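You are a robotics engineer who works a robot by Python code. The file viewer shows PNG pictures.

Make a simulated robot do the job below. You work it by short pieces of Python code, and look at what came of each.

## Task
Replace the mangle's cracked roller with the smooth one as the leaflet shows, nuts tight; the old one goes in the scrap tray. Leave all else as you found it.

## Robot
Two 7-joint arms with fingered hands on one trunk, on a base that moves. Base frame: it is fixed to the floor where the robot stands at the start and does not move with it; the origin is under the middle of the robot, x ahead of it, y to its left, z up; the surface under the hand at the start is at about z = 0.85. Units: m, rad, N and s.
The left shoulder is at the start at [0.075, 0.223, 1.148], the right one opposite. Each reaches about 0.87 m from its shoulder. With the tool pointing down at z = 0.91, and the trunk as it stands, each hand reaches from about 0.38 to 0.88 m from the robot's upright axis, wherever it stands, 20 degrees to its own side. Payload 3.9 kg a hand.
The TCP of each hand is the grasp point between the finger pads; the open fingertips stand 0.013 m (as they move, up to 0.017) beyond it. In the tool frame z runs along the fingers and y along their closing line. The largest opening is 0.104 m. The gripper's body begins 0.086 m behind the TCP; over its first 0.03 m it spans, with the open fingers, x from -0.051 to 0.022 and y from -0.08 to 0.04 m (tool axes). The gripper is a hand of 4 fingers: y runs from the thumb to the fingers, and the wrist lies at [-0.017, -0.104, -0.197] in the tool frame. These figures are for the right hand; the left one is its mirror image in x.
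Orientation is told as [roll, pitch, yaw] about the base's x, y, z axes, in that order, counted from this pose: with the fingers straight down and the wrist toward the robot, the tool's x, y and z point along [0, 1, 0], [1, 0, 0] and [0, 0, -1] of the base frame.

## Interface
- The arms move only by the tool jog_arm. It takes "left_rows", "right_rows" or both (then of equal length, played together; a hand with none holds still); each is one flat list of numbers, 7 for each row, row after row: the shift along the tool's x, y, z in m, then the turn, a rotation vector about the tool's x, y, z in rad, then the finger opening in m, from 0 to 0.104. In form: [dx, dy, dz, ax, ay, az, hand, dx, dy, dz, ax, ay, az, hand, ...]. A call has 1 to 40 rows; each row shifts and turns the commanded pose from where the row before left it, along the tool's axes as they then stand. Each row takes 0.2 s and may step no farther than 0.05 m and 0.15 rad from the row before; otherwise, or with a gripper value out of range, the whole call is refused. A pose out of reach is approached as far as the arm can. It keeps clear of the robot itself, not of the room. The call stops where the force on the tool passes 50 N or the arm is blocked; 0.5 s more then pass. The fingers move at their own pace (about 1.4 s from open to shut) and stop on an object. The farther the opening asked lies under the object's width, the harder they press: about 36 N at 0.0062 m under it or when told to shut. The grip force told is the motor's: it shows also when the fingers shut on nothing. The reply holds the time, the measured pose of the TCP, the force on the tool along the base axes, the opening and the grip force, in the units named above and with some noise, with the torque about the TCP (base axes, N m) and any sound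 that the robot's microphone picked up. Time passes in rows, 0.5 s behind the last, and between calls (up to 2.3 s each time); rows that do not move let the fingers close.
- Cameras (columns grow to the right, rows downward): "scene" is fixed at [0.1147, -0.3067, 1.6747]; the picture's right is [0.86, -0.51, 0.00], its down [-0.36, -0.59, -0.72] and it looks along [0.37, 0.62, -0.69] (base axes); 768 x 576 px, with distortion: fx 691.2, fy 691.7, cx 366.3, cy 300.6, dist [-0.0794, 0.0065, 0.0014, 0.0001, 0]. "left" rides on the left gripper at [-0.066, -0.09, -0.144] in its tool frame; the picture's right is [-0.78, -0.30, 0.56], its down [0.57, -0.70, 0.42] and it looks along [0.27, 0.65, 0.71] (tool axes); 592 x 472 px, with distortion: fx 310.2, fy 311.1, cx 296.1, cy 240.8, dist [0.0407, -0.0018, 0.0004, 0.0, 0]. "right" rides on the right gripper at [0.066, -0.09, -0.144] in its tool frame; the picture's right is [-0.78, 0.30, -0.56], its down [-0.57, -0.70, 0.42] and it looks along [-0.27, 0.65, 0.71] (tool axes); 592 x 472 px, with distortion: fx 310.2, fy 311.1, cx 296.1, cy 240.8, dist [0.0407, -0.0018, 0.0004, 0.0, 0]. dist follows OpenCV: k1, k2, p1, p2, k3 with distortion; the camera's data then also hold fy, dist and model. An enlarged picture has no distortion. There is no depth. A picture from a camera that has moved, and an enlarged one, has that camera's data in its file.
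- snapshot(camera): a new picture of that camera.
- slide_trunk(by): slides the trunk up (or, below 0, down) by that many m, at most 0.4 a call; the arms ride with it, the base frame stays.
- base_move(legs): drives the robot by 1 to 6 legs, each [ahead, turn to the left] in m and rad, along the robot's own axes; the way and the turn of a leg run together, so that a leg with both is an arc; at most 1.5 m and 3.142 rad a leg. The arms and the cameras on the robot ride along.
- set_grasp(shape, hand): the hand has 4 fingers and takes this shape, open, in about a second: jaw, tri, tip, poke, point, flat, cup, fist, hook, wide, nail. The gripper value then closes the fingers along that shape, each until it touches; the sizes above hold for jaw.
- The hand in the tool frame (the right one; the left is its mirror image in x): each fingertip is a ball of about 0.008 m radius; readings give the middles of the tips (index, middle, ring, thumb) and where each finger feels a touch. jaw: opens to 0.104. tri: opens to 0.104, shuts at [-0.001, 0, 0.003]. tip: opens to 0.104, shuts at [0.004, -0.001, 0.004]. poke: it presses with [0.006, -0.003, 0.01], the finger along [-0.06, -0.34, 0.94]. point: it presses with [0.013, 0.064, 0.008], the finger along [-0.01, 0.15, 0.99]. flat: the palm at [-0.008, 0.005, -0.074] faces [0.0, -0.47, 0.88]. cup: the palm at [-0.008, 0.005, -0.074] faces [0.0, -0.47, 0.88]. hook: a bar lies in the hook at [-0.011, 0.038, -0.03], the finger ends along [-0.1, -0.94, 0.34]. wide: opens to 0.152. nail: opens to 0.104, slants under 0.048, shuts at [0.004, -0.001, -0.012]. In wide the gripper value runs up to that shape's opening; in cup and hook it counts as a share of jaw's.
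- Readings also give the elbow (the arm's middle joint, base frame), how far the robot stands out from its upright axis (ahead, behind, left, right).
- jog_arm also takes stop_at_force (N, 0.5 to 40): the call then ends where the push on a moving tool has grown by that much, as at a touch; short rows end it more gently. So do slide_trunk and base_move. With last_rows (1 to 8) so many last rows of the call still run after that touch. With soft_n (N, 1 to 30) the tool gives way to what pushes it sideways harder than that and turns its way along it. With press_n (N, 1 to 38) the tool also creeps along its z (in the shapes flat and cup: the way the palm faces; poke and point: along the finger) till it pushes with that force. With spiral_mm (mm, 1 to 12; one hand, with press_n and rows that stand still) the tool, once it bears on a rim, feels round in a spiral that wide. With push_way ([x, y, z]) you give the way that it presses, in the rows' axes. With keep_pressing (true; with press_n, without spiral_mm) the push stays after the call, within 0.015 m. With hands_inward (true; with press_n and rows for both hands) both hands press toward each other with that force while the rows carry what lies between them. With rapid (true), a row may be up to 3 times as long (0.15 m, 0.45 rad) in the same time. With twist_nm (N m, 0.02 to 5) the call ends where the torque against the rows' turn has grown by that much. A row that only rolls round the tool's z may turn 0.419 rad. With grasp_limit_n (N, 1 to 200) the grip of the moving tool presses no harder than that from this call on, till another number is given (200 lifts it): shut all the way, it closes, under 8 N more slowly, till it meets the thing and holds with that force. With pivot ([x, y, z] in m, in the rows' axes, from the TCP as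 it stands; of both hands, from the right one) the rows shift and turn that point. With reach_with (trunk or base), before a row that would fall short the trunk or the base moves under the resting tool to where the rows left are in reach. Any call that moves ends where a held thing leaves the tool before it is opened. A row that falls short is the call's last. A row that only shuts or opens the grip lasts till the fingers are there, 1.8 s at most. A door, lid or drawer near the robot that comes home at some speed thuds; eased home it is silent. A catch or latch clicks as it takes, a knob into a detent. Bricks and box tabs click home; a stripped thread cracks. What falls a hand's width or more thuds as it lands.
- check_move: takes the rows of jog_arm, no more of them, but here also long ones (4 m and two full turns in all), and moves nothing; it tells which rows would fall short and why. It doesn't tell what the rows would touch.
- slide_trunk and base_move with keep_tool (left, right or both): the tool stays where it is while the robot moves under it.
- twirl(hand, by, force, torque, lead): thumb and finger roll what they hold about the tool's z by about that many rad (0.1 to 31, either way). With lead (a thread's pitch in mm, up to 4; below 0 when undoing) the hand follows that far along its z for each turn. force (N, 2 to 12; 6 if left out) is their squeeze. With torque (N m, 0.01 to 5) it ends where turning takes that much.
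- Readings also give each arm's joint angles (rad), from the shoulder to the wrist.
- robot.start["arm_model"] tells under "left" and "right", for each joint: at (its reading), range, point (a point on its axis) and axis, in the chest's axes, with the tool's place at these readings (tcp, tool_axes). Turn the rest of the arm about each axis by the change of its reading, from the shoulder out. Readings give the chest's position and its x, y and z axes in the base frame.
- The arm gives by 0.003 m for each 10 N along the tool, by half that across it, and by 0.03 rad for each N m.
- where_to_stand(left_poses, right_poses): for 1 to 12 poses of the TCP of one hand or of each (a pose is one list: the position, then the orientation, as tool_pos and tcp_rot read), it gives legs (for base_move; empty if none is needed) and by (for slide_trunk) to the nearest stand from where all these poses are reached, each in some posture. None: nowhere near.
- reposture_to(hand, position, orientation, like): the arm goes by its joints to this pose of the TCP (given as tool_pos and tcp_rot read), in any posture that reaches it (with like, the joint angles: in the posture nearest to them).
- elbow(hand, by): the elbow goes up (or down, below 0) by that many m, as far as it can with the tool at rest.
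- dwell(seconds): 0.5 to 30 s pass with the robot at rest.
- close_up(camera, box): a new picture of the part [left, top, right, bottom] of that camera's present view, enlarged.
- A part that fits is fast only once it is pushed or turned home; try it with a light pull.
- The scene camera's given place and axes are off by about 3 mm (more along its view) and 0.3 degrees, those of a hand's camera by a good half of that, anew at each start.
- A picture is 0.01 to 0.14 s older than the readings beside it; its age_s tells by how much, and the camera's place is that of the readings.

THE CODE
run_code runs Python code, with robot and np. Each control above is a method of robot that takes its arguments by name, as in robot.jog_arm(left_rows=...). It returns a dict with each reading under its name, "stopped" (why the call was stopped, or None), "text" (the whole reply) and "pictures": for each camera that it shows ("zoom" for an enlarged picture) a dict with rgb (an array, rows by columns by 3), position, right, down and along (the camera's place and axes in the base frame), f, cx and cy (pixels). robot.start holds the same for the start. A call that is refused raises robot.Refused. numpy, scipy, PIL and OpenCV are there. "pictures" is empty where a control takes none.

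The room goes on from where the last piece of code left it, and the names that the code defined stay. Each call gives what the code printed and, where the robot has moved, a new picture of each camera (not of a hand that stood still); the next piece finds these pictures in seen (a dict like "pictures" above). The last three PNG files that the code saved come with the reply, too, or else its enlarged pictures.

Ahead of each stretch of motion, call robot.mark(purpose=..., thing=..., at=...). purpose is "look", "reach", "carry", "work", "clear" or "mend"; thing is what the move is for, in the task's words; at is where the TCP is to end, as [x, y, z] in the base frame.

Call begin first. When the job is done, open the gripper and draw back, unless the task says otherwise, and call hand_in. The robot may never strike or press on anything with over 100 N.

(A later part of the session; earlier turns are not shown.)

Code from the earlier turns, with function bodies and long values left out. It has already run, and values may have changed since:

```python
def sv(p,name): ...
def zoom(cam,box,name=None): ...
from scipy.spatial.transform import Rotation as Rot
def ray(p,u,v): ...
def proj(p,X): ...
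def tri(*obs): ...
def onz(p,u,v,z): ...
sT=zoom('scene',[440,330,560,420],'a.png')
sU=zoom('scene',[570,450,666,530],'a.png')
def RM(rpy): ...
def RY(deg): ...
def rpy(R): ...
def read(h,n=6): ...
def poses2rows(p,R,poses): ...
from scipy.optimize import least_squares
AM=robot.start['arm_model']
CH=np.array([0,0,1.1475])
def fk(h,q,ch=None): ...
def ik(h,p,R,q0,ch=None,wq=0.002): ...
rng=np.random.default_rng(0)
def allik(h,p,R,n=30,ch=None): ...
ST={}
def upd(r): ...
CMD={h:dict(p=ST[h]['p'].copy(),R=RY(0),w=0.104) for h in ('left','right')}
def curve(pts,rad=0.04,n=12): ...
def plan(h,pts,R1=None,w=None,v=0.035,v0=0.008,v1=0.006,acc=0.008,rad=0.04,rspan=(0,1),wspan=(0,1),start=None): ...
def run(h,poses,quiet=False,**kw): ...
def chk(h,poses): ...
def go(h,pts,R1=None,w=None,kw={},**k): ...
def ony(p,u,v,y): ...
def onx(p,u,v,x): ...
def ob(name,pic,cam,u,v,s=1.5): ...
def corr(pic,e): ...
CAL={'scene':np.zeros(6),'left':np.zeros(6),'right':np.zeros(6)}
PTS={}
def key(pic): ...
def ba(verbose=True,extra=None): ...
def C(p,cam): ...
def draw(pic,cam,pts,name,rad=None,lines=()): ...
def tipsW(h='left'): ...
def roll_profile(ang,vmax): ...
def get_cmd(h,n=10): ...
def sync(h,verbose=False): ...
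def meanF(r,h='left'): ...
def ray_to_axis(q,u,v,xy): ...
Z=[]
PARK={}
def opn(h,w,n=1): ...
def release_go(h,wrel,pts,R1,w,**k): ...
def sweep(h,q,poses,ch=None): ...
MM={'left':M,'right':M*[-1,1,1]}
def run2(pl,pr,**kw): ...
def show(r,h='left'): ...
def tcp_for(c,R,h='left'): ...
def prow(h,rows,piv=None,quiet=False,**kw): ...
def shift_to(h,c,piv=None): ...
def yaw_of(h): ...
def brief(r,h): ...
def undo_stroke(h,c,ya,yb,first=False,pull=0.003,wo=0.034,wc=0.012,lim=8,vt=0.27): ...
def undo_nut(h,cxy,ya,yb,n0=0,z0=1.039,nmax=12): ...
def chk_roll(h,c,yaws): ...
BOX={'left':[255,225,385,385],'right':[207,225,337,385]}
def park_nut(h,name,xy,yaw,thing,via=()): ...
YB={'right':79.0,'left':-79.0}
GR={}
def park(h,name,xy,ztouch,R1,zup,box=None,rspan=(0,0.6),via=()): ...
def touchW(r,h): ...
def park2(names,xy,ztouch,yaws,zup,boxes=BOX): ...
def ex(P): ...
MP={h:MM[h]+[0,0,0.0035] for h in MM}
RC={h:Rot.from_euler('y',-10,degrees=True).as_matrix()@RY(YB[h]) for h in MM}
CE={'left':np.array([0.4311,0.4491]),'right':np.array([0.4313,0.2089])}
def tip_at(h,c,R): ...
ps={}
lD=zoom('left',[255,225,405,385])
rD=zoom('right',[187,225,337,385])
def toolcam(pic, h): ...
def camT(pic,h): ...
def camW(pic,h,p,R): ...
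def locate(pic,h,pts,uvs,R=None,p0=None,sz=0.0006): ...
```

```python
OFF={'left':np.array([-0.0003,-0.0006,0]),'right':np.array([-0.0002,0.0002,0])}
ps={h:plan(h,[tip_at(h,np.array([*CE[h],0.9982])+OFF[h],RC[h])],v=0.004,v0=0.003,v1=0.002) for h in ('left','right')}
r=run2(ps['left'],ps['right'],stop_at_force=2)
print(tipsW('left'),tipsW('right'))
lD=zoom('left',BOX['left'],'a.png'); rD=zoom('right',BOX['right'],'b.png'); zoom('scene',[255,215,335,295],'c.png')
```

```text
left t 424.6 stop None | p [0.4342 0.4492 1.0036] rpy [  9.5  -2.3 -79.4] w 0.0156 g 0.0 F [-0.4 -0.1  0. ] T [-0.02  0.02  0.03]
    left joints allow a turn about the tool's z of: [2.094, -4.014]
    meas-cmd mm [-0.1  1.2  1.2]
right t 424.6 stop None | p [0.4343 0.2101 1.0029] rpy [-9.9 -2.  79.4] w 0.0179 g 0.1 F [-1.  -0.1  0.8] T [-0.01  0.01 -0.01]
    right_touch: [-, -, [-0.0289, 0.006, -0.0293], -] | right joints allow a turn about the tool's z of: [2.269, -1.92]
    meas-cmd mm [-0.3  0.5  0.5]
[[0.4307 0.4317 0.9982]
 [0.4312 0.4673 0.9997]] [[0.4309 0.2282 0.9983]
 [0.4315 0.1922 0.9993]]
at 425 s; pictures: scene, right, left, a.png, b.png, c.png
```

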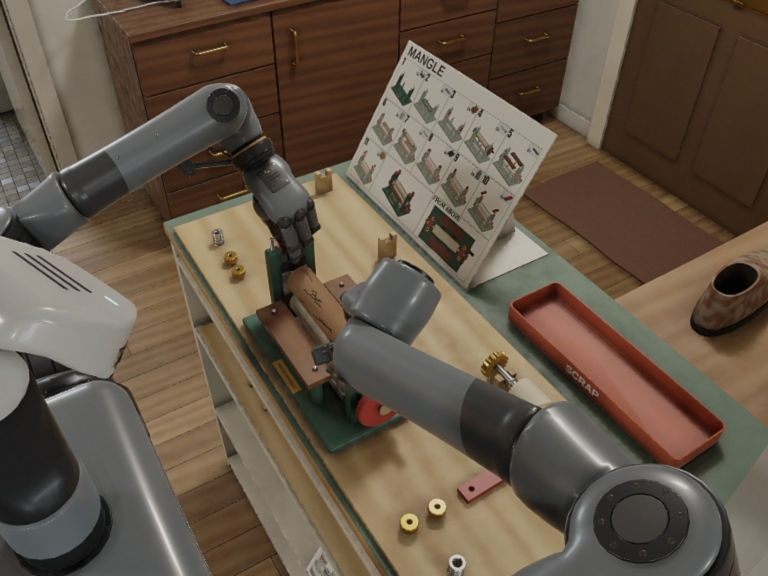

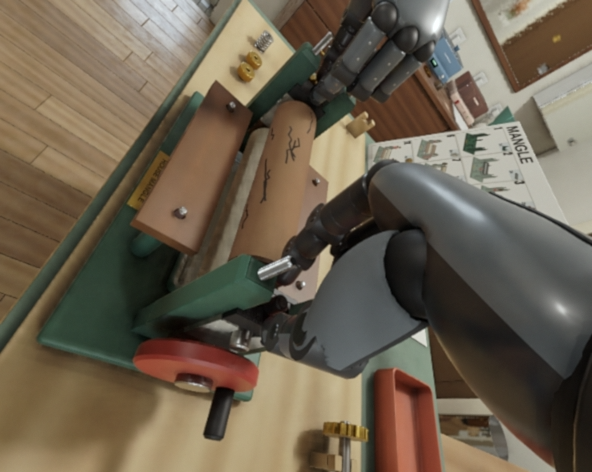

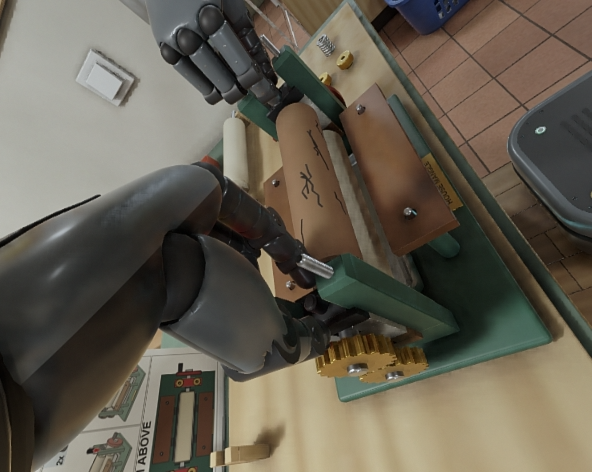

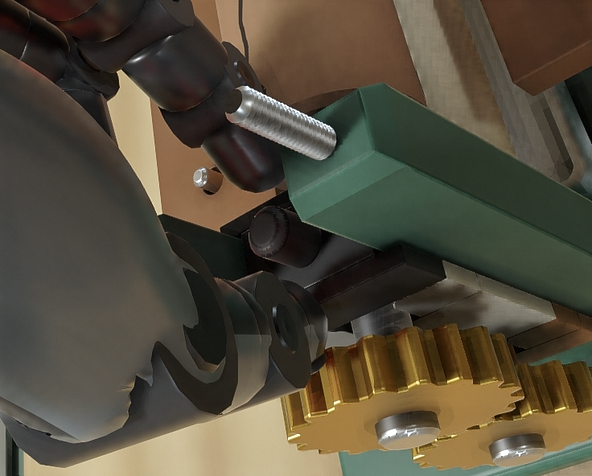

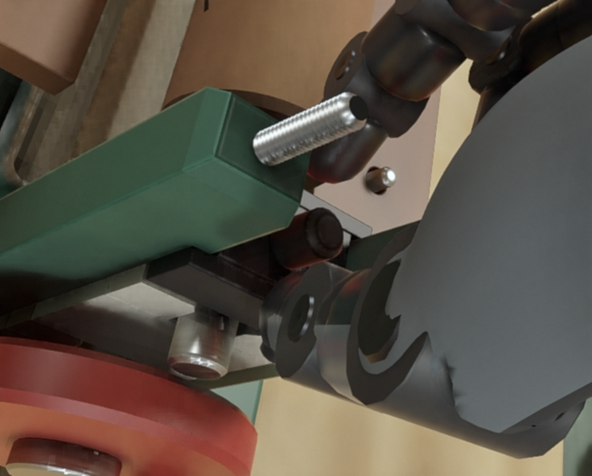

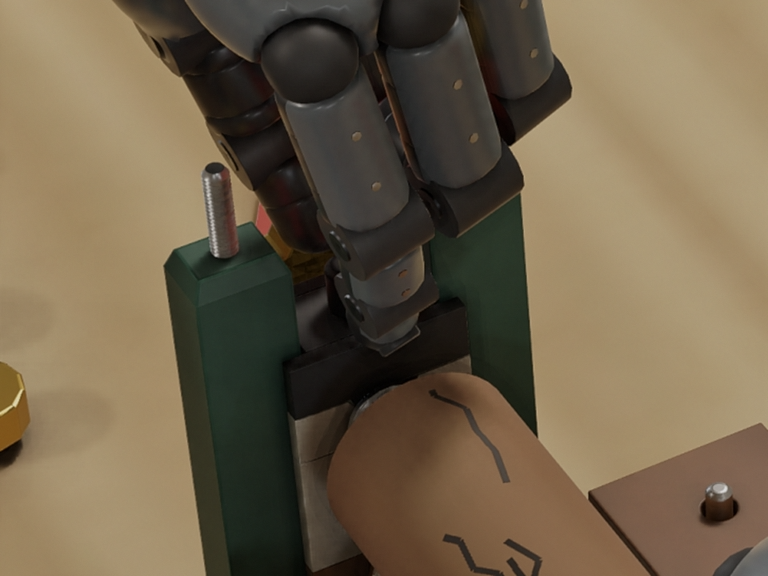

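```python
for h,pic,uv in (('left',lD,(267,233)),('right',rD,(326,232))):
    X=onz(camW(pic,h,CMD[h]['p'],CMD[h]['R']),*uv,1.001); print(h,X,CMD[h]['p']+CMD[h]['R']@MP[h])
r=run2(opn('left',0.0,3),opn('right',0.0,3),grasp_limit_n=8)
for h,n in (('left','capL'),('right','capR')):
    print(touchW(r,h),ST[h]['tips'][[0,3]])
    GR[n]=dict(p=ST[h]['p'].copy(),R=ST[h]['R'].copy(),cmd=CMD[h]['p'].copy(),pic=zoom(h,BOX[h],'a.png' if h=='left' else 'b.png'))
```

```text
left [0.4293 0.4487 1.001 ] [0.4308 0.4485 0.9982]
right [0.4304 0.2081 1.001 ] [0.4311 0.2091 0.9982]
left t 426.5 stop None | p [0.4339 0.4488 1.0038] rpy [  9.5  -2.3 -79.4] w 0.002 g 8.4 F [0.  0.1 0.4] T [-0.01  0.   -0.01]
    left_mean force: [-0.16, -0.17, 0.15] | left_touch: [[-0.0046, 0.0043, 0.0046], -, -, [-0.0024, -0.0052, 0.0052]] | left joints allow a turn about the tool's z of: [2.094, -4.014]
    meas-cmd mm [-0.4  0.8  1.4]
right t 426.5 stop None | p [0.434  0.2096 1.0024] rpy [-9.9 -2.  79.2] w 0.0037 g 6.4 F [-0.3 -2.3  0.2] T [-0.02 -0.01 -0.02]
    right_mean force: [-0.59, -0.83, 0.6] | right_touch: [[0.0043, 0.0037, 0.004], -, -, [0.0022, -0.0048, 0.0038]] | right joints allow a turn about the tool's z of: [2.269, -1.92]
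    meas-cmd mm [-0.6 -0.   0. ]
[[0.431  0.4437 0.9987]
 [0.4315 0.4534 0.9981]] [[-0.0068  0.0088  0.0043]
 [ 0.0013 -0.0107  0.0032]]
[[0.4312 0.2141 0.9979]
 [0.4316 0.2053 0.9981]] [[ 0.0083  0.009   0.0037]
 [-0.0007 -0.0112  0.0023]]
at 427 s; pictures: scene, right, left, a.png, b.png
```

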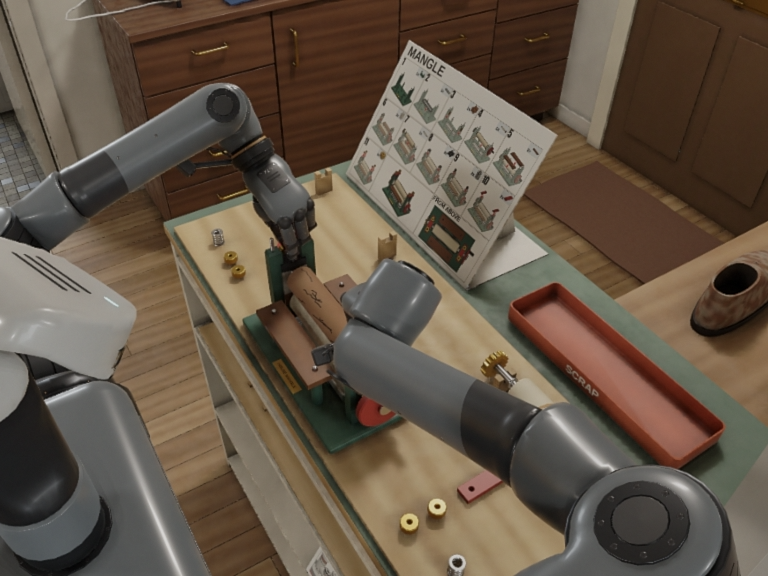

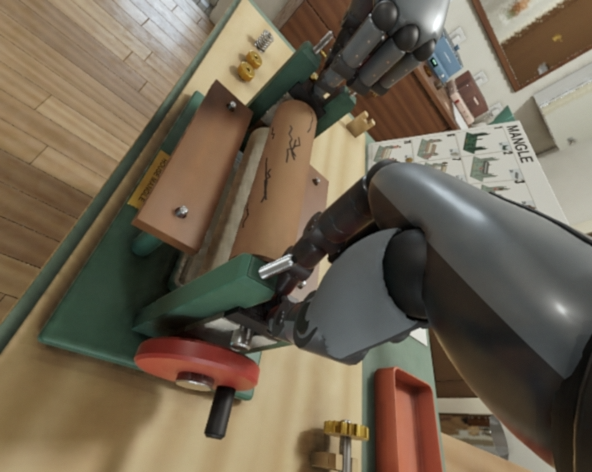

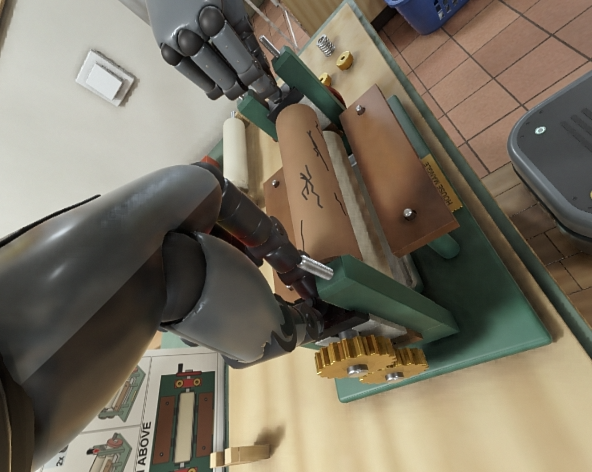

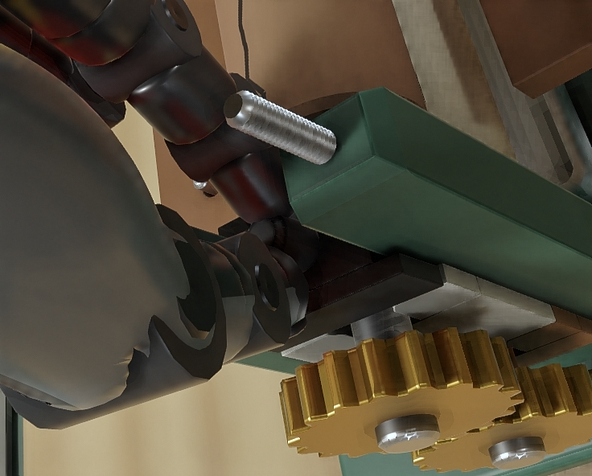

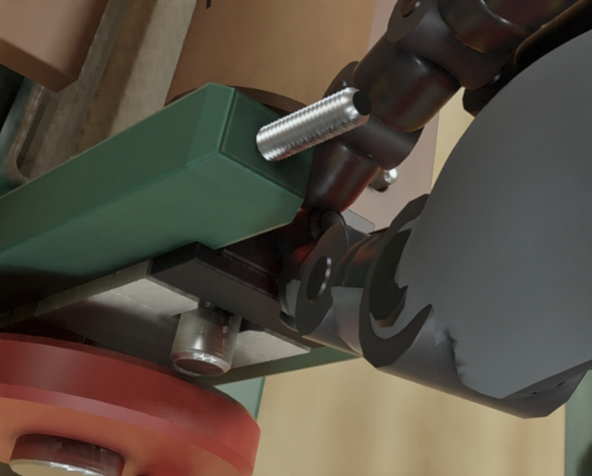

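```python
robot.mark(purpose='carry',thing='the two black caps',at=[0.47,0.70,0.887])
ps={h:plan(h,[CMD[h]['p']+[0,0,0.05]],v=0.005,v0=0.002,v1=0.005) for h in ('left','right')}
r=run2(ps['left'],ps['right'],stop_at_force=4)
lD=zoom('left',[255,225,405,385],'a.png'); rD=zoom('right',[187,225,337,385],'b.png'); sD=zoom('scene',[255,205,335,285],'c.png')
```

```text
left t 429.2 stop None | p [0.4351 0.4475 1.052 ] rpy [  9.4  -2.2 -79.4] w 0.002 g 8.2 F [ 0.5  0.6 -0.5] T [0.01 0.01 0.01]
    left_touch: [[-0.0054, 0.0038, 0.005], -, -, [-0.0021, -0.0053, 0.0054]] | left joints allow a turn about the tool's z of: [2.094, -3.84]
    meas-cmd mm [ 0.8 -0.5 -0.4]
right t 429.2 stop None | p [0.4352 0.2107 1.0519] rpy [-9.9 -2.1 79.3] w 0.0029 g 3.7 F [ 0.1 -0.3 -0.3] T [-0.03  0.    0.04]
    right_touch: [[0.0047, 0.0036, 0.0056], -, -, [0.0032, -0.0041, 0.0038]] | right joints allow a turn about the tool's z of: [1.92, -1.92]
    meas-cmd mm [ 0.6  1.1 -0.5]
at 429 s; pictures: scene, right, left, a.png, b.png, c.png
```

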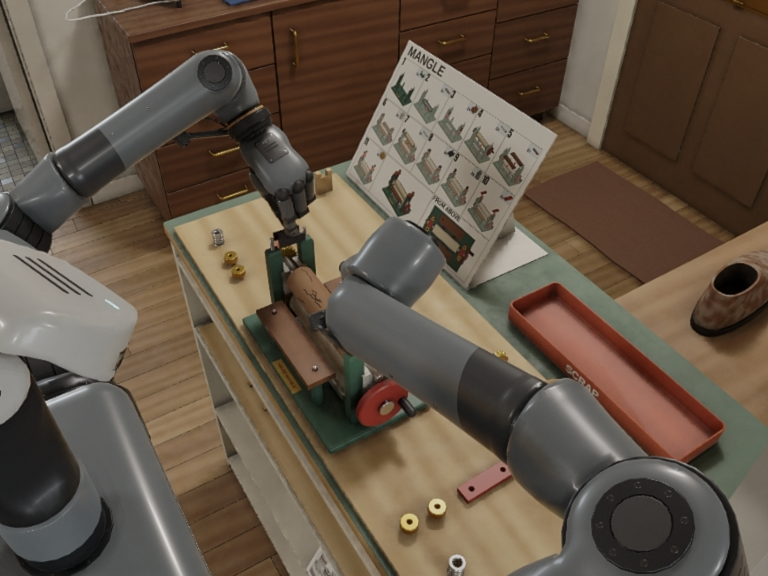

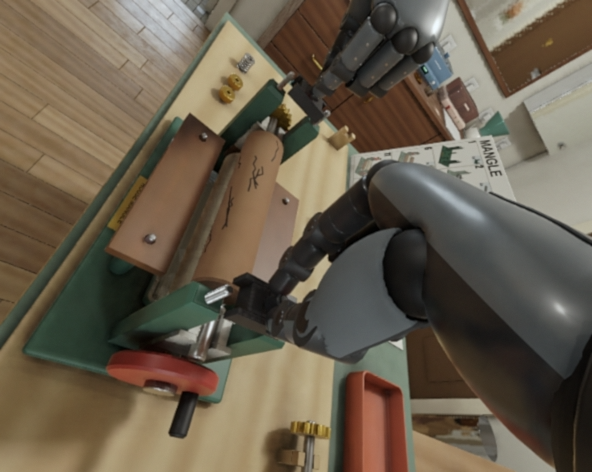

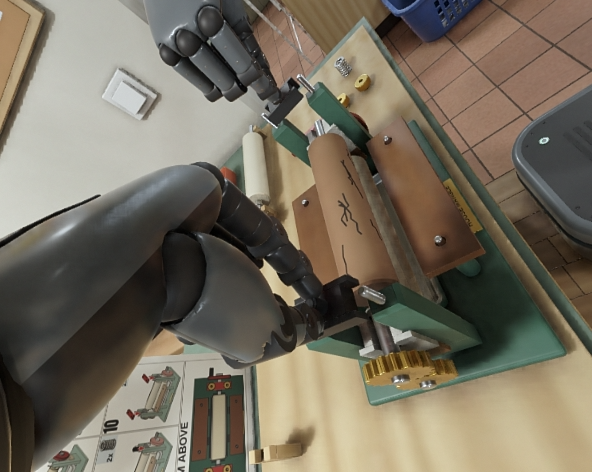

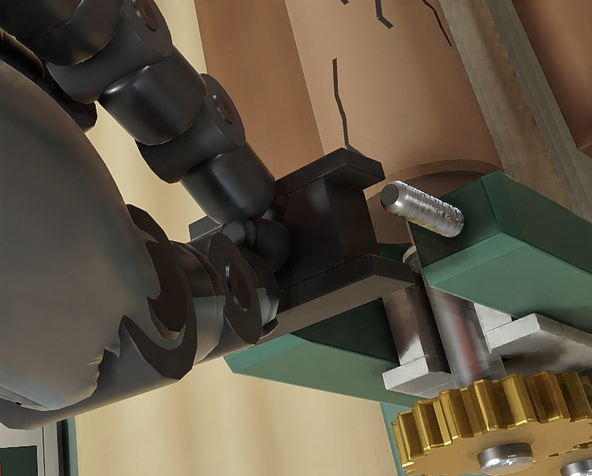

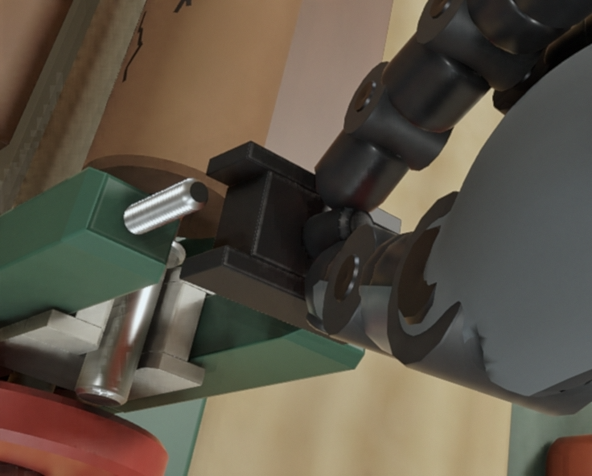

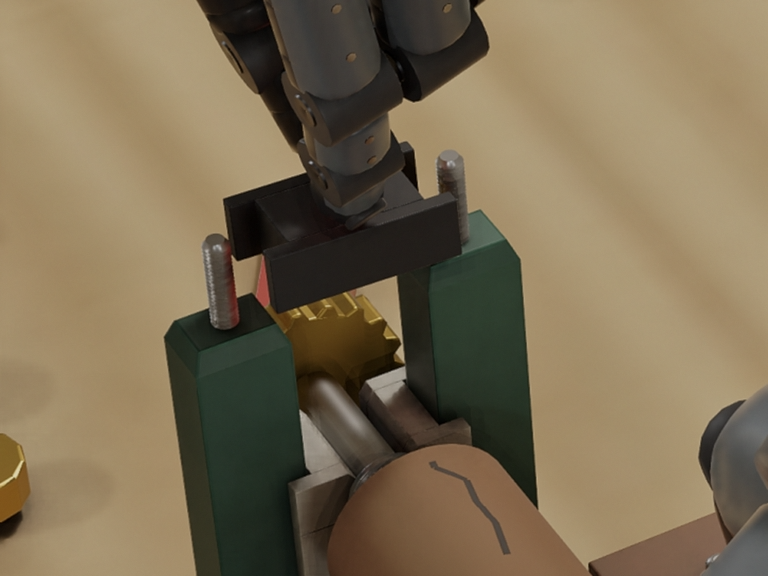

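```python
RZ=lambda d: Rot.from_euler('z',d,degrees=True).as_matrix()
xy={'left':[0.465,0.70],'right':[0.475,-0.045]}; RP={'left':RZ(64)@RC['left'],'right':RC['right']}
ps={}
for h in ('left','right'):
    p0=CMD[h]['p']
    ps[h]=plan(h,[[p0[0],p0[1],1.078],[*xy[h],1.078],[*xy[h],0.895]],RP[h],v=0.03,acc=0.005,v0=0.005,v1=0.004,rad=[0.013,0.06],rspan=(0.15,0.7))
r=run2(ps['left'],ps['right'])
for h,n in (('right','capR'),('left','capL')):
    r=go(h,[[*xy[h],0.883]],v=0.002,v0=0.002,v1=0.002,kw=dict(stop_at_force=1.5)); sync(h,True)
    PARK[n]=dict(p=ST[h]['p'].copy(),cmd=CMD[h]['p'].copy(),R=CMD[h]['R'].copy(),pic=zoom(h,[255,225,405,385] if h=='left' else [187,225,337,385],'a.png' if h=='left' else 'b.png'))
zoom('scene',[210,180,310,280],'c.png')
```

```text
left t 433.5 stop None | p [0.4653 0.6987 0.8953] rpy [  9.9  -1.8 -15.3] w 0.0032 g 8.2 F [ 0.  -0.2  0.1] T [-0.01  0.03 -0.01]
    left_touch: [[-0.0064, 0.0037, 0.0066], -, -, [-0.0035, -0.0049, 0.0058]] | left joints allow a turn about the tool's z of: [0.698, -0.349]
    meas-cmd mm [ 0.3 -1.3  0.3]
right t 433.5 stop None | p [ 0.475  -0.0435  0.8947] rpy [-9.9 -1.9 79.2] w 0.0035 g 3.5 F [ 0.4 -1.1  0.6] T [0.02 0.   0.  ]
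    right_touch: [[0.0048, 0.004, 0.0047], -, -, [0.0022, -0.0048, 0.0041]] | right joints allow a turn about the tool's z of: [2.443, -3.316]
    meas-cmd mm [ 0.   1.5 -0.3]
right t 435.0 stop stopped in row 5 (right hand): the force on the tool changed by as much as was asked; the commanded pose now lies on the row's line, as far along as the tool got | p [ 0.4746 -0.0428  0.8893] rpy [-9.9 -1.9 79.2] w 0.0019 g 4.2 F [ 0.3 -0.5  0.3] T [-0.01 -0.03 -0.03]
    right_touch: [[0.0054, 0.0038, 0.0044], -, -, [0.0019, -0.0052, 0.0037]] | right joints allow a turn about the tool's z of: [2.443, -3.316]
    meas-cmd mm [0. 0. 0.]
cmd [ 0.4753 -0.0446  0.8892] [-9.84 -1.91 79.18] rms 0.00025
left t 436.1 stop stopped in row 3 (left hand): the force on the tool changed by as much as was asked; the commanded pose now lies on the row's line, as far along as the tool got | p [0.4661 0.6989 0.8933] rpy [  9.9  -1.7 -15.3] w 0.0038 g 8.2 F [-0.7 -0.4  1. ] T [0.   0.01 0.03]
    left_touch: [[-0.0051, 0.0029, 0.0051], -, -, [-0.0019, -0.0053, 0.0061]] | left joints allow a turn about the tool's z of: [0.698, -0.349]
    meas-cmd mm [0. 0. 0.]
cmd [0.4654 0.6994 0.8932] [  9.86  -1.84 -15.27] rms 0.00026
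at 436 s; pictures: scene, right, left, b.png, a.png, c.png
```

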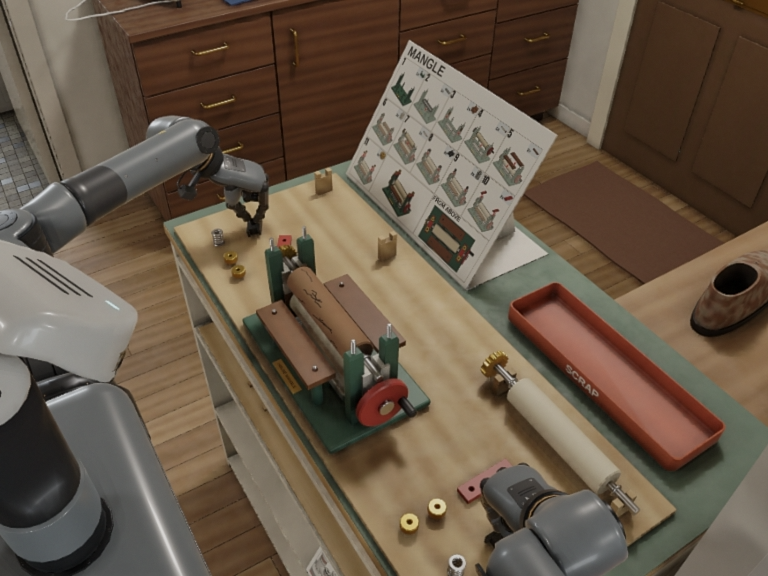

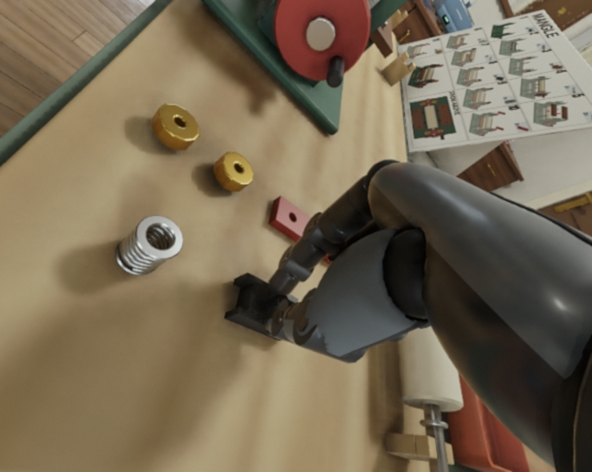

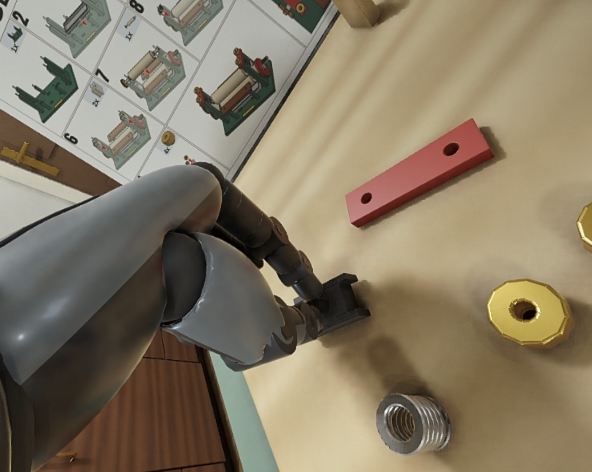

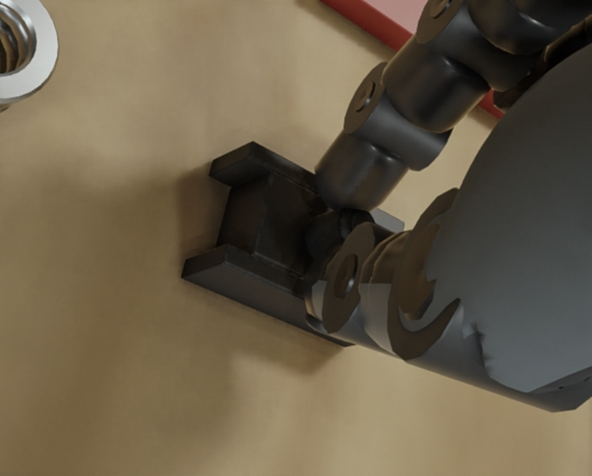

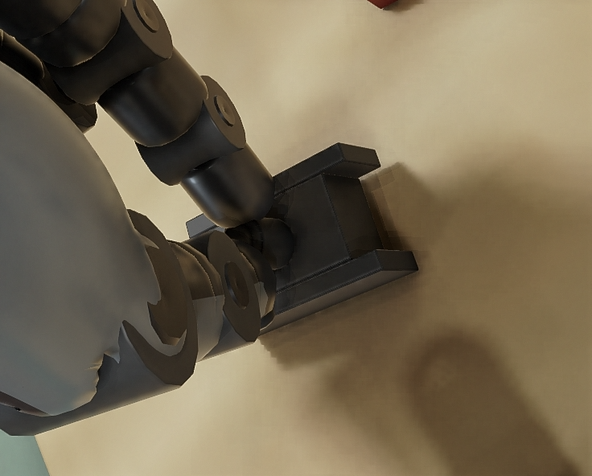

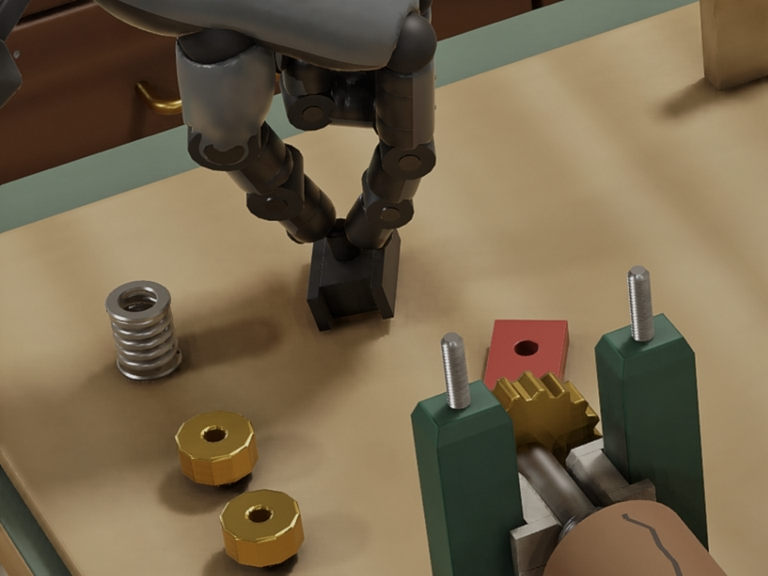

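```python
r=go('left',[CMD['left']['p']-[0,0,0.003]],v=0.001,v0=0.001,v1=0.001,kw=dict(stop_at_force=3)); sync('left',True)
PARK['capL']=dict(p=ST['left']['p'].copy(),cmd=CMD['left']['p'].copy(),R=CMD['left']['R'].copy(),pic=zoom('left',[255,225,405,385],'a.png'))
sOL=zoom('scene',[262,232,326,296],'b.png'); sOR=zoom('scene',[340,330,410,400],'c.png')
```

```text
left t 437.3 stop None | p [0.4654 0.6993 0.8933] rpy [  9.9  -1.8 -15.3] w 0.0035 g 7.6 F [0.8 0.1 3.2] T [0.02 0.04 0.05]
    left_touch: [[-0.0053, 0.0025, 0.0045], -, -, [-0.0026, -0.0054, 0.0065]] | left joints allow a turn about the tool's z of: [0.698, -0.349]
    meas-cmd mm [ 0.  -0.1  3.1]
cmd [0.4654 0.6995 0.8903] [  9.86  -1.86 -15.29] rms 0.00028
at 437 s; pictures: scene, a.png, b.png, c.png
```

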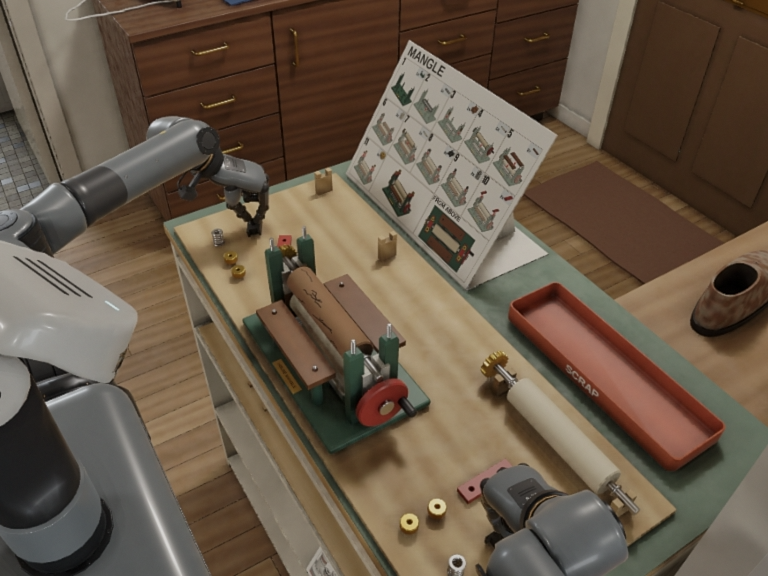

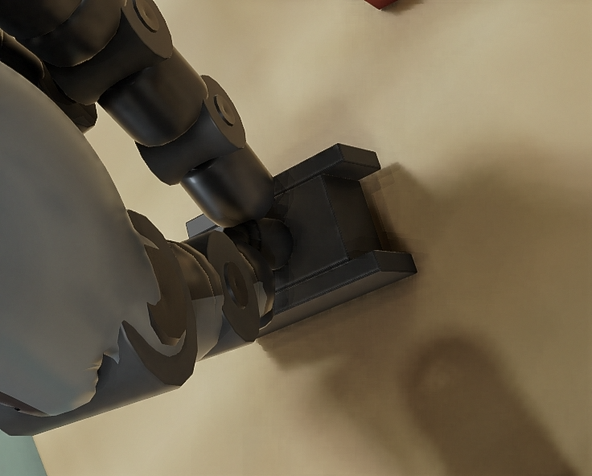

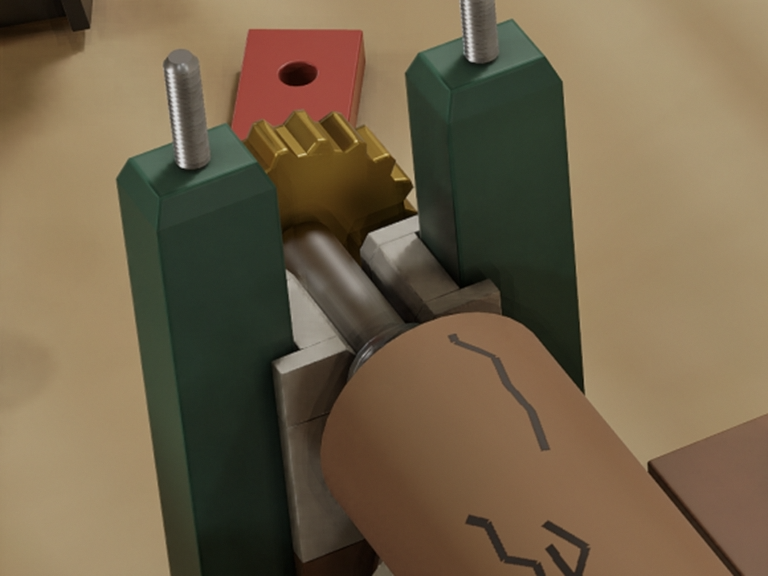

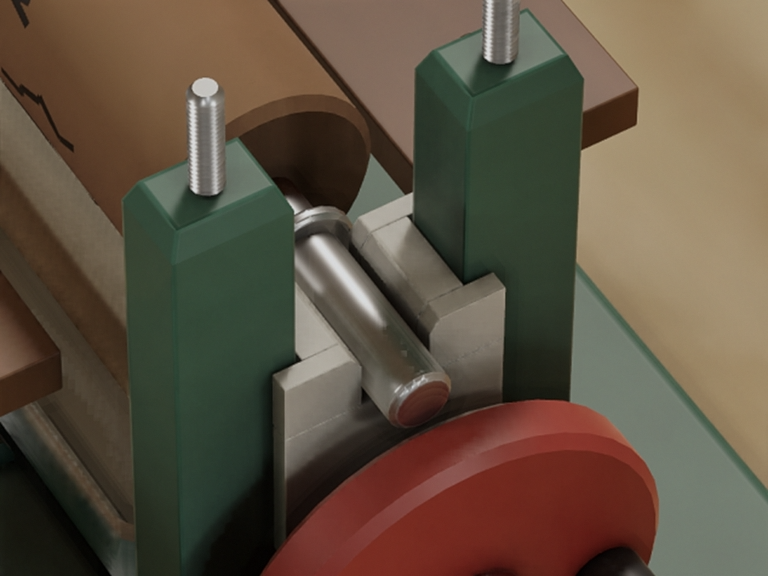

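```python
sTr=zoom('scene',[495,270,735,480],'a.png'); sNew=zoom('scene',[465,335,665,535],'b.png')
def RP_(pitch,yaw=0): return RM([0,np.radians(pitch),np.radians(yaw)])
for h in ('right','left'):
  for pit in (0,-15,15):
    R=RP_(pit); p0=CMD[h]['p']
    ps=[(np.array([p0[0],p0[1],1.09]),CMD[h]['R'],0.06),(np.array([0.431,0.345,1.09]),R,0.06),(np.array([0.431,0.345,0.968]),R,0.06),(np.array([0.431,0.345,1.09]),R,0.06),(np.array([0.62,0.2,1.07]),R,0.06),(np.array([0.79,0.115,0.97]),RP_(-20),0.06),(np.array([0.79,0.115,0.88]),RP_(-20),0.06),(np.array([0.79,0.115,0.97]),RP_(-20),0.06),(np.array([0.628,0.045,0.97]),R,0.06),(np.array([0.628,0.045,0.893]),R,0.06),(np.array([0.628,0.045,1.09]),R,0.06),(np.array([0.431,0.345,1.09]),R,0.06),(np.array([0.431,0.345,0.968]),R,0.06)]
    print(h,pit,robot.check_move(**{h+'_rows':poses2rows(CMD[h]['p'],CMD[h]['R'],ps)})['text'].split('\n')[0])
```

```text
right 0 right hand would fall short: row 2, 3, 4, 5, 12, 13 (row 2: the arm would meet the robot's body; short by 0.04 m and 0.14 rad; no clear posture reaches the last pose from here; it does with the tool turned by [0.192, 0.192, 0.0] rad about the base axes; with reach_with the robot looks for a place from which the rows are in reach)
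right -15 right hand would fall short: row 2, 3, 4, 5, 12, 13 (row 2: the arm would meet the robot's body; short by 0.03 m and 0.105 rad; no clear posture reaches the last pose from here; it does with the tool turned by [0.175, 0.192, 0.052] rad about the base axes; with reach_with the robot looks for a place from which the rows are in reach)
right 15 right hand would fall short: row 2, 3, 4, 5, 12, 13 (row 2: the arm would meet the robot's body; short by 0.04 m and 0.14 rad; no clear posture reaches the last pose from here; it does with the tool turned by [0.244, 0.0, -0.07] rad about the base axes; with reach_with the robot looks for a place from which the rows are in reach)
left 0 left hand would fall short: row 6, 7, 8, 9, 10, 11, 12 (row 6: joint 1, 2 at its end (1 is at the shoulder); short by 0.173 m and 0.279 rad; another posture of the arm reaches the last pose; with reach_with the robot looks for a place from which the rows are in reach)
left -15 left hand would fall short: row 2, 3, 4, 5, 6, 7, 8, 9, 10, 11, 12, 13 (row 2: joint 1, 4 at its end (1 is at the shoulder); short by 0.034 m and 0.035 rad; another posture of the arm reaches the last pose; with reach_with the robot looks for a place from which the rows are in reach)
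left 15 every row is in reach
at 437 s; pictures: scene, a.png, b.png
```

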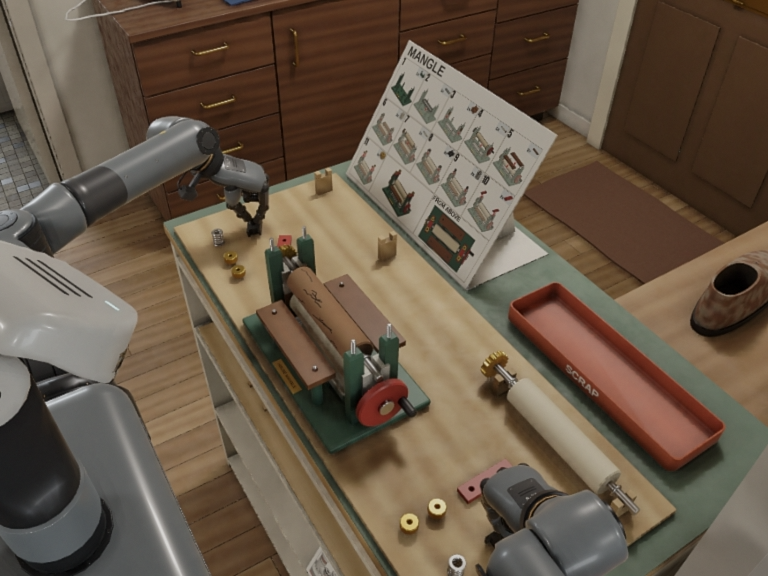

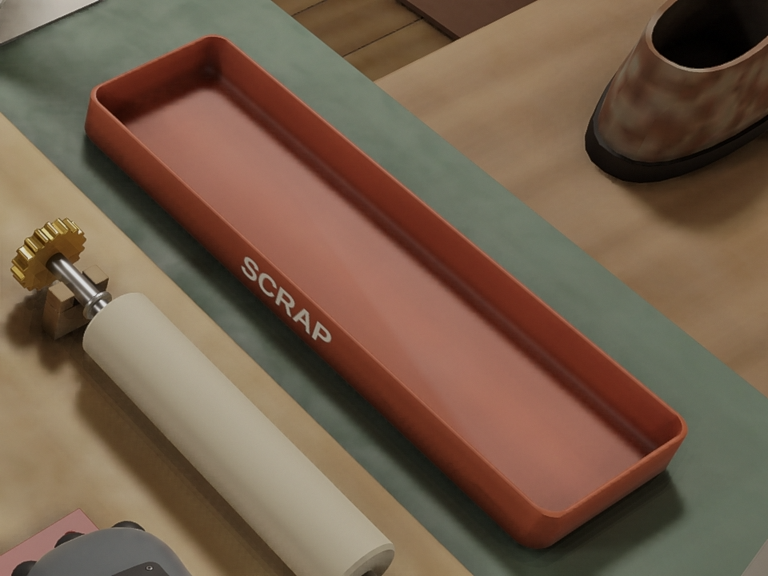

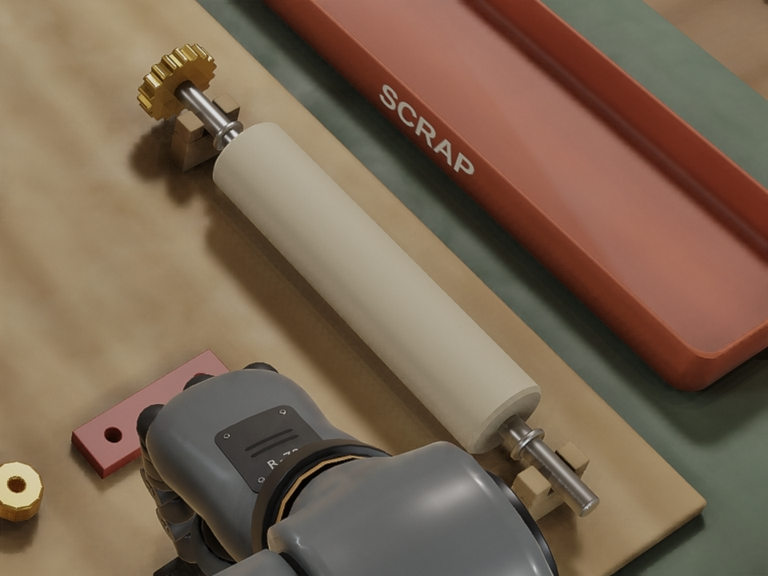

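```python
q=C(sTr,'scene')
for z in (0.878,0.882): print(z,[onz(q,*uv,z) for uv in [(86,89),(213,32),(694,424),(551,522)]])
print('foot',onz(q,535,551,0.85),onz(q,85,133,0.85))
q=C(sU,'scene'); print('new: shaft end',[onz(q,517,444,z) for z in (0.888,0.891)])
q=C(sT,'scene'); print('new: shaft at gear',[onz(q,364,238,z) for z in (0.888,0.891)])
for n in ('r1','r2','r3','r4','shaftend','r3b'): print(n,PTS[n])
OBST=np.array([[0.404,0.209,1.037],[0.458,0.209,1.037],[0.404,0.449,1.037],[0.458,0.449,1.037],[0.47,0.2,1.012],[0.392,0.2,1.012]])
def segd(P,a,b):
    t=np.clip((P-a)@(b-a)/((b-a)@(b-a)),0,1); return np.linalg.norm(P-(a+t[:,None]*(b-a)),axis=1).min()
def clearance(h,q,ch=None):
    p,R,pts=fk(h,q,ch); return min(segd(OBST,pts[1],pts[3]),segd(OBST,pts[3],pts[5]))
def family(h,p,R,ch=None,n=25):
    rg=np.array(AM[h]['range']); out=[]
    for i in range(n):
        q0=np.array([rng.uniform(0,2.5),rng.uniform(0,1.2),rng.uniform(-0.5,2),1.2,rng.uniform(0.3,2.5),-1.3,rng.uniform(-0.5,2)])
        q,e=ik(h,np.array(p),R,q0,ch,0.0003)
        if e<0.001 and q[5]<0: out.append(q)
    out.sort(key=lambda q:fk(h,q,ch)[2][3][2])
    for q in out[::max(1,len(out)//5)]: print('  ',q.round(2),'elbow',fk(h,q,ch)[2][3].round(3),'clear',round(clearance(h,q,ch),3))
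for lab,p,pit in [('tray0',[0.79,0.13,0.876],0),('tray-8',[0.79,0.13,0.876],-8),('new15',[0.628,0.045,0.89],15),('mangle15',[0.431,0.345,0.967],15)]:
    print(lab); family('left',p,RP_(pit))
```

```text
0.878 [array([0.7418, 0.2792, 0.878 ]), array([0.8455, 0.2783, 0.878 ]), array([ 0.8521, -0.082 ,  0.878 ]), array([ 0.7407, -0.0843,  0.878 ])]
0.882 [array([0.7386, 0.2762, 0.882 ]), array([0.8419, 0.2753, 0.882 ]), array([ 0.8484, -0.0831,  0.882 ]), array([ 0.7376, -0.0855,  0.882 ])]
foot [ 0.742 -0.084  0.85 ] [0.7377 0.269  0.85  ]
new: shaft end [array([ 0.6302, -0.1116,  0.888 ]), array([ 0.6282, -0.1124,  0.891 ])]
new: shaft at gear [array([0.6294, 0.171 , 0.888 ]), array([0.6274, 0.1692, 0.891 ])]
r1 [0.6148 0.15   0.894 ]
r2 [0.639  0.1497 0.8933]
r3 [ 0.6166 -0.0897  0.8904]
r4 [ 0.6418 -0.0906  0.8889]
shaftend [ 0.6294 -0.1122  0.8899]
r3b [ 0.6122 -0.0965  0.8595]
tray0
   [ 1.03  0.1  -0.18  0.81  0.12 -1.15  0.37] elbow [0.344 0.195 1.023] clear 0.021
   [ 1.03  0.18 -0.34  0.84  0.25 -1.15  0.45] elbow [0.346 0.213 1.025] clear 0.008
   [ 1.04  0.25 -0.48  0.87  0.38 -1.13  0.52] elbow [0.349 0.23  1.03 ] clear 0.007
   [ 1.05  0.31 -0.6   0.89  0.47 -1.12  0.57] elbow [0.351 0.243 1.037] clear 0.012
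   [ 1.15 -0.16  0.51  0.7  -0.43 -1.08  0.13] elbow [0.342 0.134 1.044] clear 0.073
   [ 1.13  0.46 -0.92  0.95  0.72 -1.05  0.72] elbow [0.358 0.272 1.064] clear 0.038
tray-8
   [ 0.89  0.04 -0.1   0.98 -0.04 -1.07  0.36] elbow [0.322 0.192 0.988] clear 0.02
   [ 0.9  -0.01 -0.01  0.97 -0.11 -1.06  0.31] elbow [0.32  0.179 0.988] clear 0.029
   [ 0.92  0.33 -0.57  1.06  0.31 -1.05  0.64] elbow [0.332 0.259 1.006] clear 0.013
   [ 1.04 -0.27  0.56  0.9  -0.51 -0.98  0.05] elbow [0.318 0.114 1.015] clear 0.074
   [ 1.    0.48 -0.84  1.1   0.49 -0.99  0.81] elbow [0.341 0.29  1.033] clear 0.027
   [ 1.11  0.6  -1.11  1.14  0.65 -0.91  0.96] elbow [0.349 0.31  1.068] clear 0.047
new15
   [ 0.74 -0.1  -0.24  1.42 -0.02 -1.76  0.47] elbow [0.284 0.161 0.951] clear 0.073
   [ 0.78  0.15 -0.47  1.48  0.3  -1.75  0.68] elbow [0.303 0.222 0.962] clear 0.027
   [ 0.81  0.25 -0.56  1.51  0.42 -1.72  0.77] elbow [0.312 0.245 0.974] clear 0.008
   [ 0.92  0.45 -0.78  1.56  0.67 -1.62  0.94] elbow [0.329 0.29  1.012] clear 0.011
   [ 1.01  0.56 -0.91  1.58  0.8  -1.55  1.03] elbow [0.338 0.31  1.041] clear 0.035
   [ 1.05  0.6  -0.97  1.59  0.86 -1.51  1.06] elbow [0.342 0.317 1.054] clear 0.043
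mangle15
   [ 0.09  0.82  0.22  2.37  0.93 -1.96  0.49] elbow [0.122 0.438 0.958] clear 0.143
   [ 0.08  0.84  0.22  2.37  0.94 -1.94  0.5 ] elbow [0.119 0.442 0.963] clear 0.144
   [ 0.02  0.99  0.23  2.38  1.05 -1.82  0.57] elbow [0.103 0.469 0.996] clear 0.149
   [-0.05  1.14  0.24  2.38  1.15 -1.7   0.63] elbow [0.089 0.489 1.033] clear 0.155
   [-0.24  1.46  0.32  2.38  1.32 -1.41  0.71] elbow [0.068 0.512 1.123] clear 0.167
   [ 0.87  2.1  -0.97  2.45  1.57 -0.92  0.76] elbow [0.063 0.483 1.278] clear 0.172
at 437 s; pictures: none, as the robot has not moved
```

```python
def ik_elbow(h,p,R,ez,q0,ch=None):
    rg=np.array(AM[h]['range'])
    def f(q):
        pp,RR,pts=fk(h,q,ch); return np.r_[pp-p,0.3*Rot.from_matrix(R.T@RR).as_rotvec(),0.02*(pts[3][2]-ez),0.0002*(q-q0)]
    s=least_squares(f,np.clip(q0,rg[:,0]+.06,rg[:,1]-.06),bounds=(rg[:,0]+.05,rg[:,1]-.05))
    return s.x,np.linalg.norm(f(s.x)[:6])
for dz in (0,0.06,0.10):
  ch=CH+[0,0,dz]; print('trunk',dz)
  for lab,p,pit in [('tray0',[0.793,0.13,0.876],0),('tray-10',[0.793,0.13,0.876],-10),('new15',[0.628,0.045,0.89],15),('new5',[0.628,0.045,0.89],5),('mangle15',[0.431,0.345,0.967],15),('mangle5',[0.431,0.345,0.967],5)]:
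    q=np.array([1.05,0.6,-0.97,1.2,0.86,-1.3,0.9]) if 'mangle' not in lab else np.array([0.1,1.3,0.1,2.3,1.3,-1.4,0.7]); s=''
    for ez in (1.05,1.10,1.15,1.2,1.25):
        q,e=ik_elbow('left',np.array(p),RP_(pit),ez+dz,q,ch); el=fk('left',q,ch)[2][3]
        s+=' | z%.2f y%.2f c%.3f j6 %.1f%s'%(el[2],el[1],clearance('left',q,ch),q[5],'' if e<0.001 else ' X')
    print(lab,s)
print(ST['left']['q'],fk('left',ST['left']['q'],ST['chest'])[2][3],r['left_elbow'])
```

```text
trunk 0
tray0  | z1.05 y0.25 c0.024 j6 -1.1 | z1.10 y0.28 c0.063 j6 -0.9 | z1.15 y0.28 c0.093 j6 -0.8 | z1.20 y0.25 c0.120 j6 -0.6 | z1.22 y0.20 c0.136 j6 -0.4
tray-10  | z1.05 y0.31 c0.037 j6 -0.9 | z1.10 y0.32 c0.061 j6 -0.8 | z1.15 y0.32 c0.084 j6 -0.7 | z1.20 y0.29 c0.104 j6 -0.5 | z1.23 y0.24 c0.120 j6 -0.3
new15  | z1.05 y0.31 c0.041 j6 -1.5 | z1.10 y0.33 c0.066 j6 -1.4 | z1.15 y0.33 c0.092 j6 -1.2 | z1.20 y0.32 c0.117 j6 -1.1 | z1.25 y0.30 c0.141 j6 -0.9
new5  | z1.05 y0.34 c0.037 j6 -1.4 | z1.10 y0.35 c0.062 j6 -1.3 | z1.15 y0.35 c0.084 j6 -1.2 | z1.20 y0.34 c0.106 j6 -1.0 | z1.25 y0.32 c0.127 j6 -0.9
mangle15  | z1.05 y0.50 c0.158 j6 -1.6 | z1.10 y0.51 c0.165 j6 -1.5 | z1.15 y0.51 c0.170 j6 -1.3 | z1.20 y0.51 c0.172 j6 -1.2 | z1.23 y0.50 c0.172 j6 -1.1
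mangle5  | z1.17 y0.51 c0.171 j6 -1.1 | z1.18 y0.51 c0.171 j6 -1.1 | z1.18 y0.51 c0.171 j6 -1.1 | z1.20 y0.51 c0.171 j6 -1.0 | z1.21 y0.50 c0.171 j6 -1.0
trunk 0.06
tray0  | z1.11 y0.25 c0.062 j6 -0.9 | z1.16 y0.27 c0.096 j6 -0.7 | z1.21 y0.25 c0.125 j6 -0.5 | z1.24 y0.20 c0.144 j6 -0.3 | z1.24 y0.19 c0.144 j6 -0.3
tray-10  | z1.11 y0.30 c0.058 j6 -0.7 | z1.16 y0.30 c0.085 j6 -0.6 | z1.21 y0.28 c0.109 j6 -0.5 | z1.25 y0.24 c0.127 j6 -0.2 | z1.25 y0.24 c0.127 j6 -0.2
new15  | z1.11 y0.32 c0.073 j6 -1.4 | z1.16 y0.33 c0.098 j6 -1.2 | z1.21 y0.32 c0.122 j6 -1.1 | z1.26 y0.30 c0.145 j6 -0.9 | z1.31 y0.26 c0.167 j6 -0.7
new5  | z1.11 y0.34 c0.069 j6 -1.3 | z1.16 y0.35 c0.089 j6 -1.1 | z1.21 y0.34 c0.111 j6 -1.0 | z1.26 y0.32 c0.131 j6 -0.9 | z1.31 y0.28 c0.150 j6 -0.7
mangle15  | z1.11 y0.50 c0.167 j6 -1.5 | z1.16 y0.51 c0.170 j6 -1.3 | z1.21 y0.51 c0.172 j6 -1.2 | z1.26 y0.51 c0.172 j6 -1.0 | z1.29 y0.50 c0.172 j6 -0.9
mangle5  | z1.11 y0.49 c0.171 j6 -1.3 | z1.16 y0.51 c0.171 j6 -1.1 | z1.21 y0.51 c0.171 j6 -1.0 | z1.26 y0.51 c0.171 j6 -0.8 | z1.27 y0.50 c0.171 j6 -0.8
trunk 0.1
tray0  | z1.15 y0.24 c0.087 j6 -0.8 | z1.20 y0.24 c0.119 j6 -0.6 | z1.23 y0.20 c0.142 j6 -0.4 | z1.23 y0.19 c0.142 j6 -0.4 | z1.23 y0.19 c0.142 j6 -0.4
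tray-10  | z1.15 y0.29 c0.076 j6 -0.6 | z1.20 y0.28 c0.103 j6 -0.5 | z1.25 y0.24 c0.128 j6 -0.2 | z1.25 y0.24 c0.129 j6 -0.2 | z1.25 y0.24 c0.129 j6 -0.2
new15  | z1.15 y0.32 c0.093 j6 -1.2 | z1.20 y0.32 c0.118 j6 -1.1 | z1.25 y0.31 c0.141 j6 -0.9 | z1.30 y0.27 c0.163 j6 -0.7 | z1.35 y0.21 c0.183 j6 -0.5
new5  | z1.15 y0.34 c0.087 j6 -1.2 | z1.20 y0.34 c0.107 j6 -1.0 | z1.25 y0.32 c0.127 j6 -0.9 | z1.30 y0.29 c0.146 j6 -0.7 | z1.35 y0.23 c0.164 j6 -0.5
mangle15  | z1.15 y0.50 c0.170 j6 -1.4 | z1.20 y0.51 c0.172 j6 -1.2 | z1.25 y0.51 c0.172 j6 -1.1 | z1.30 y0.51 c0.172 j6 -0.9 | z1.34 y0.50 c0.172 j6 -0.8
mangle5  | z1.15 y0.49 c0.171 j6 -1.2 | z1.20 y0.51 c0.171 j6 -1.0 | z1.25 y0.51 c0.171 j6 -0.9 | z1.30 y0.51 c0.171 j6 -0.7 | z1.32 y0.50 c0.171 j6 -0.7
[-0.239  1.435  0.25   1.318  1.768 -0.927 -0.787] [0.066  0.511  1.1137] [0.0646, 0.5132, 1.1139]
at 437 s; pictures: none, as the robot has not moved
```

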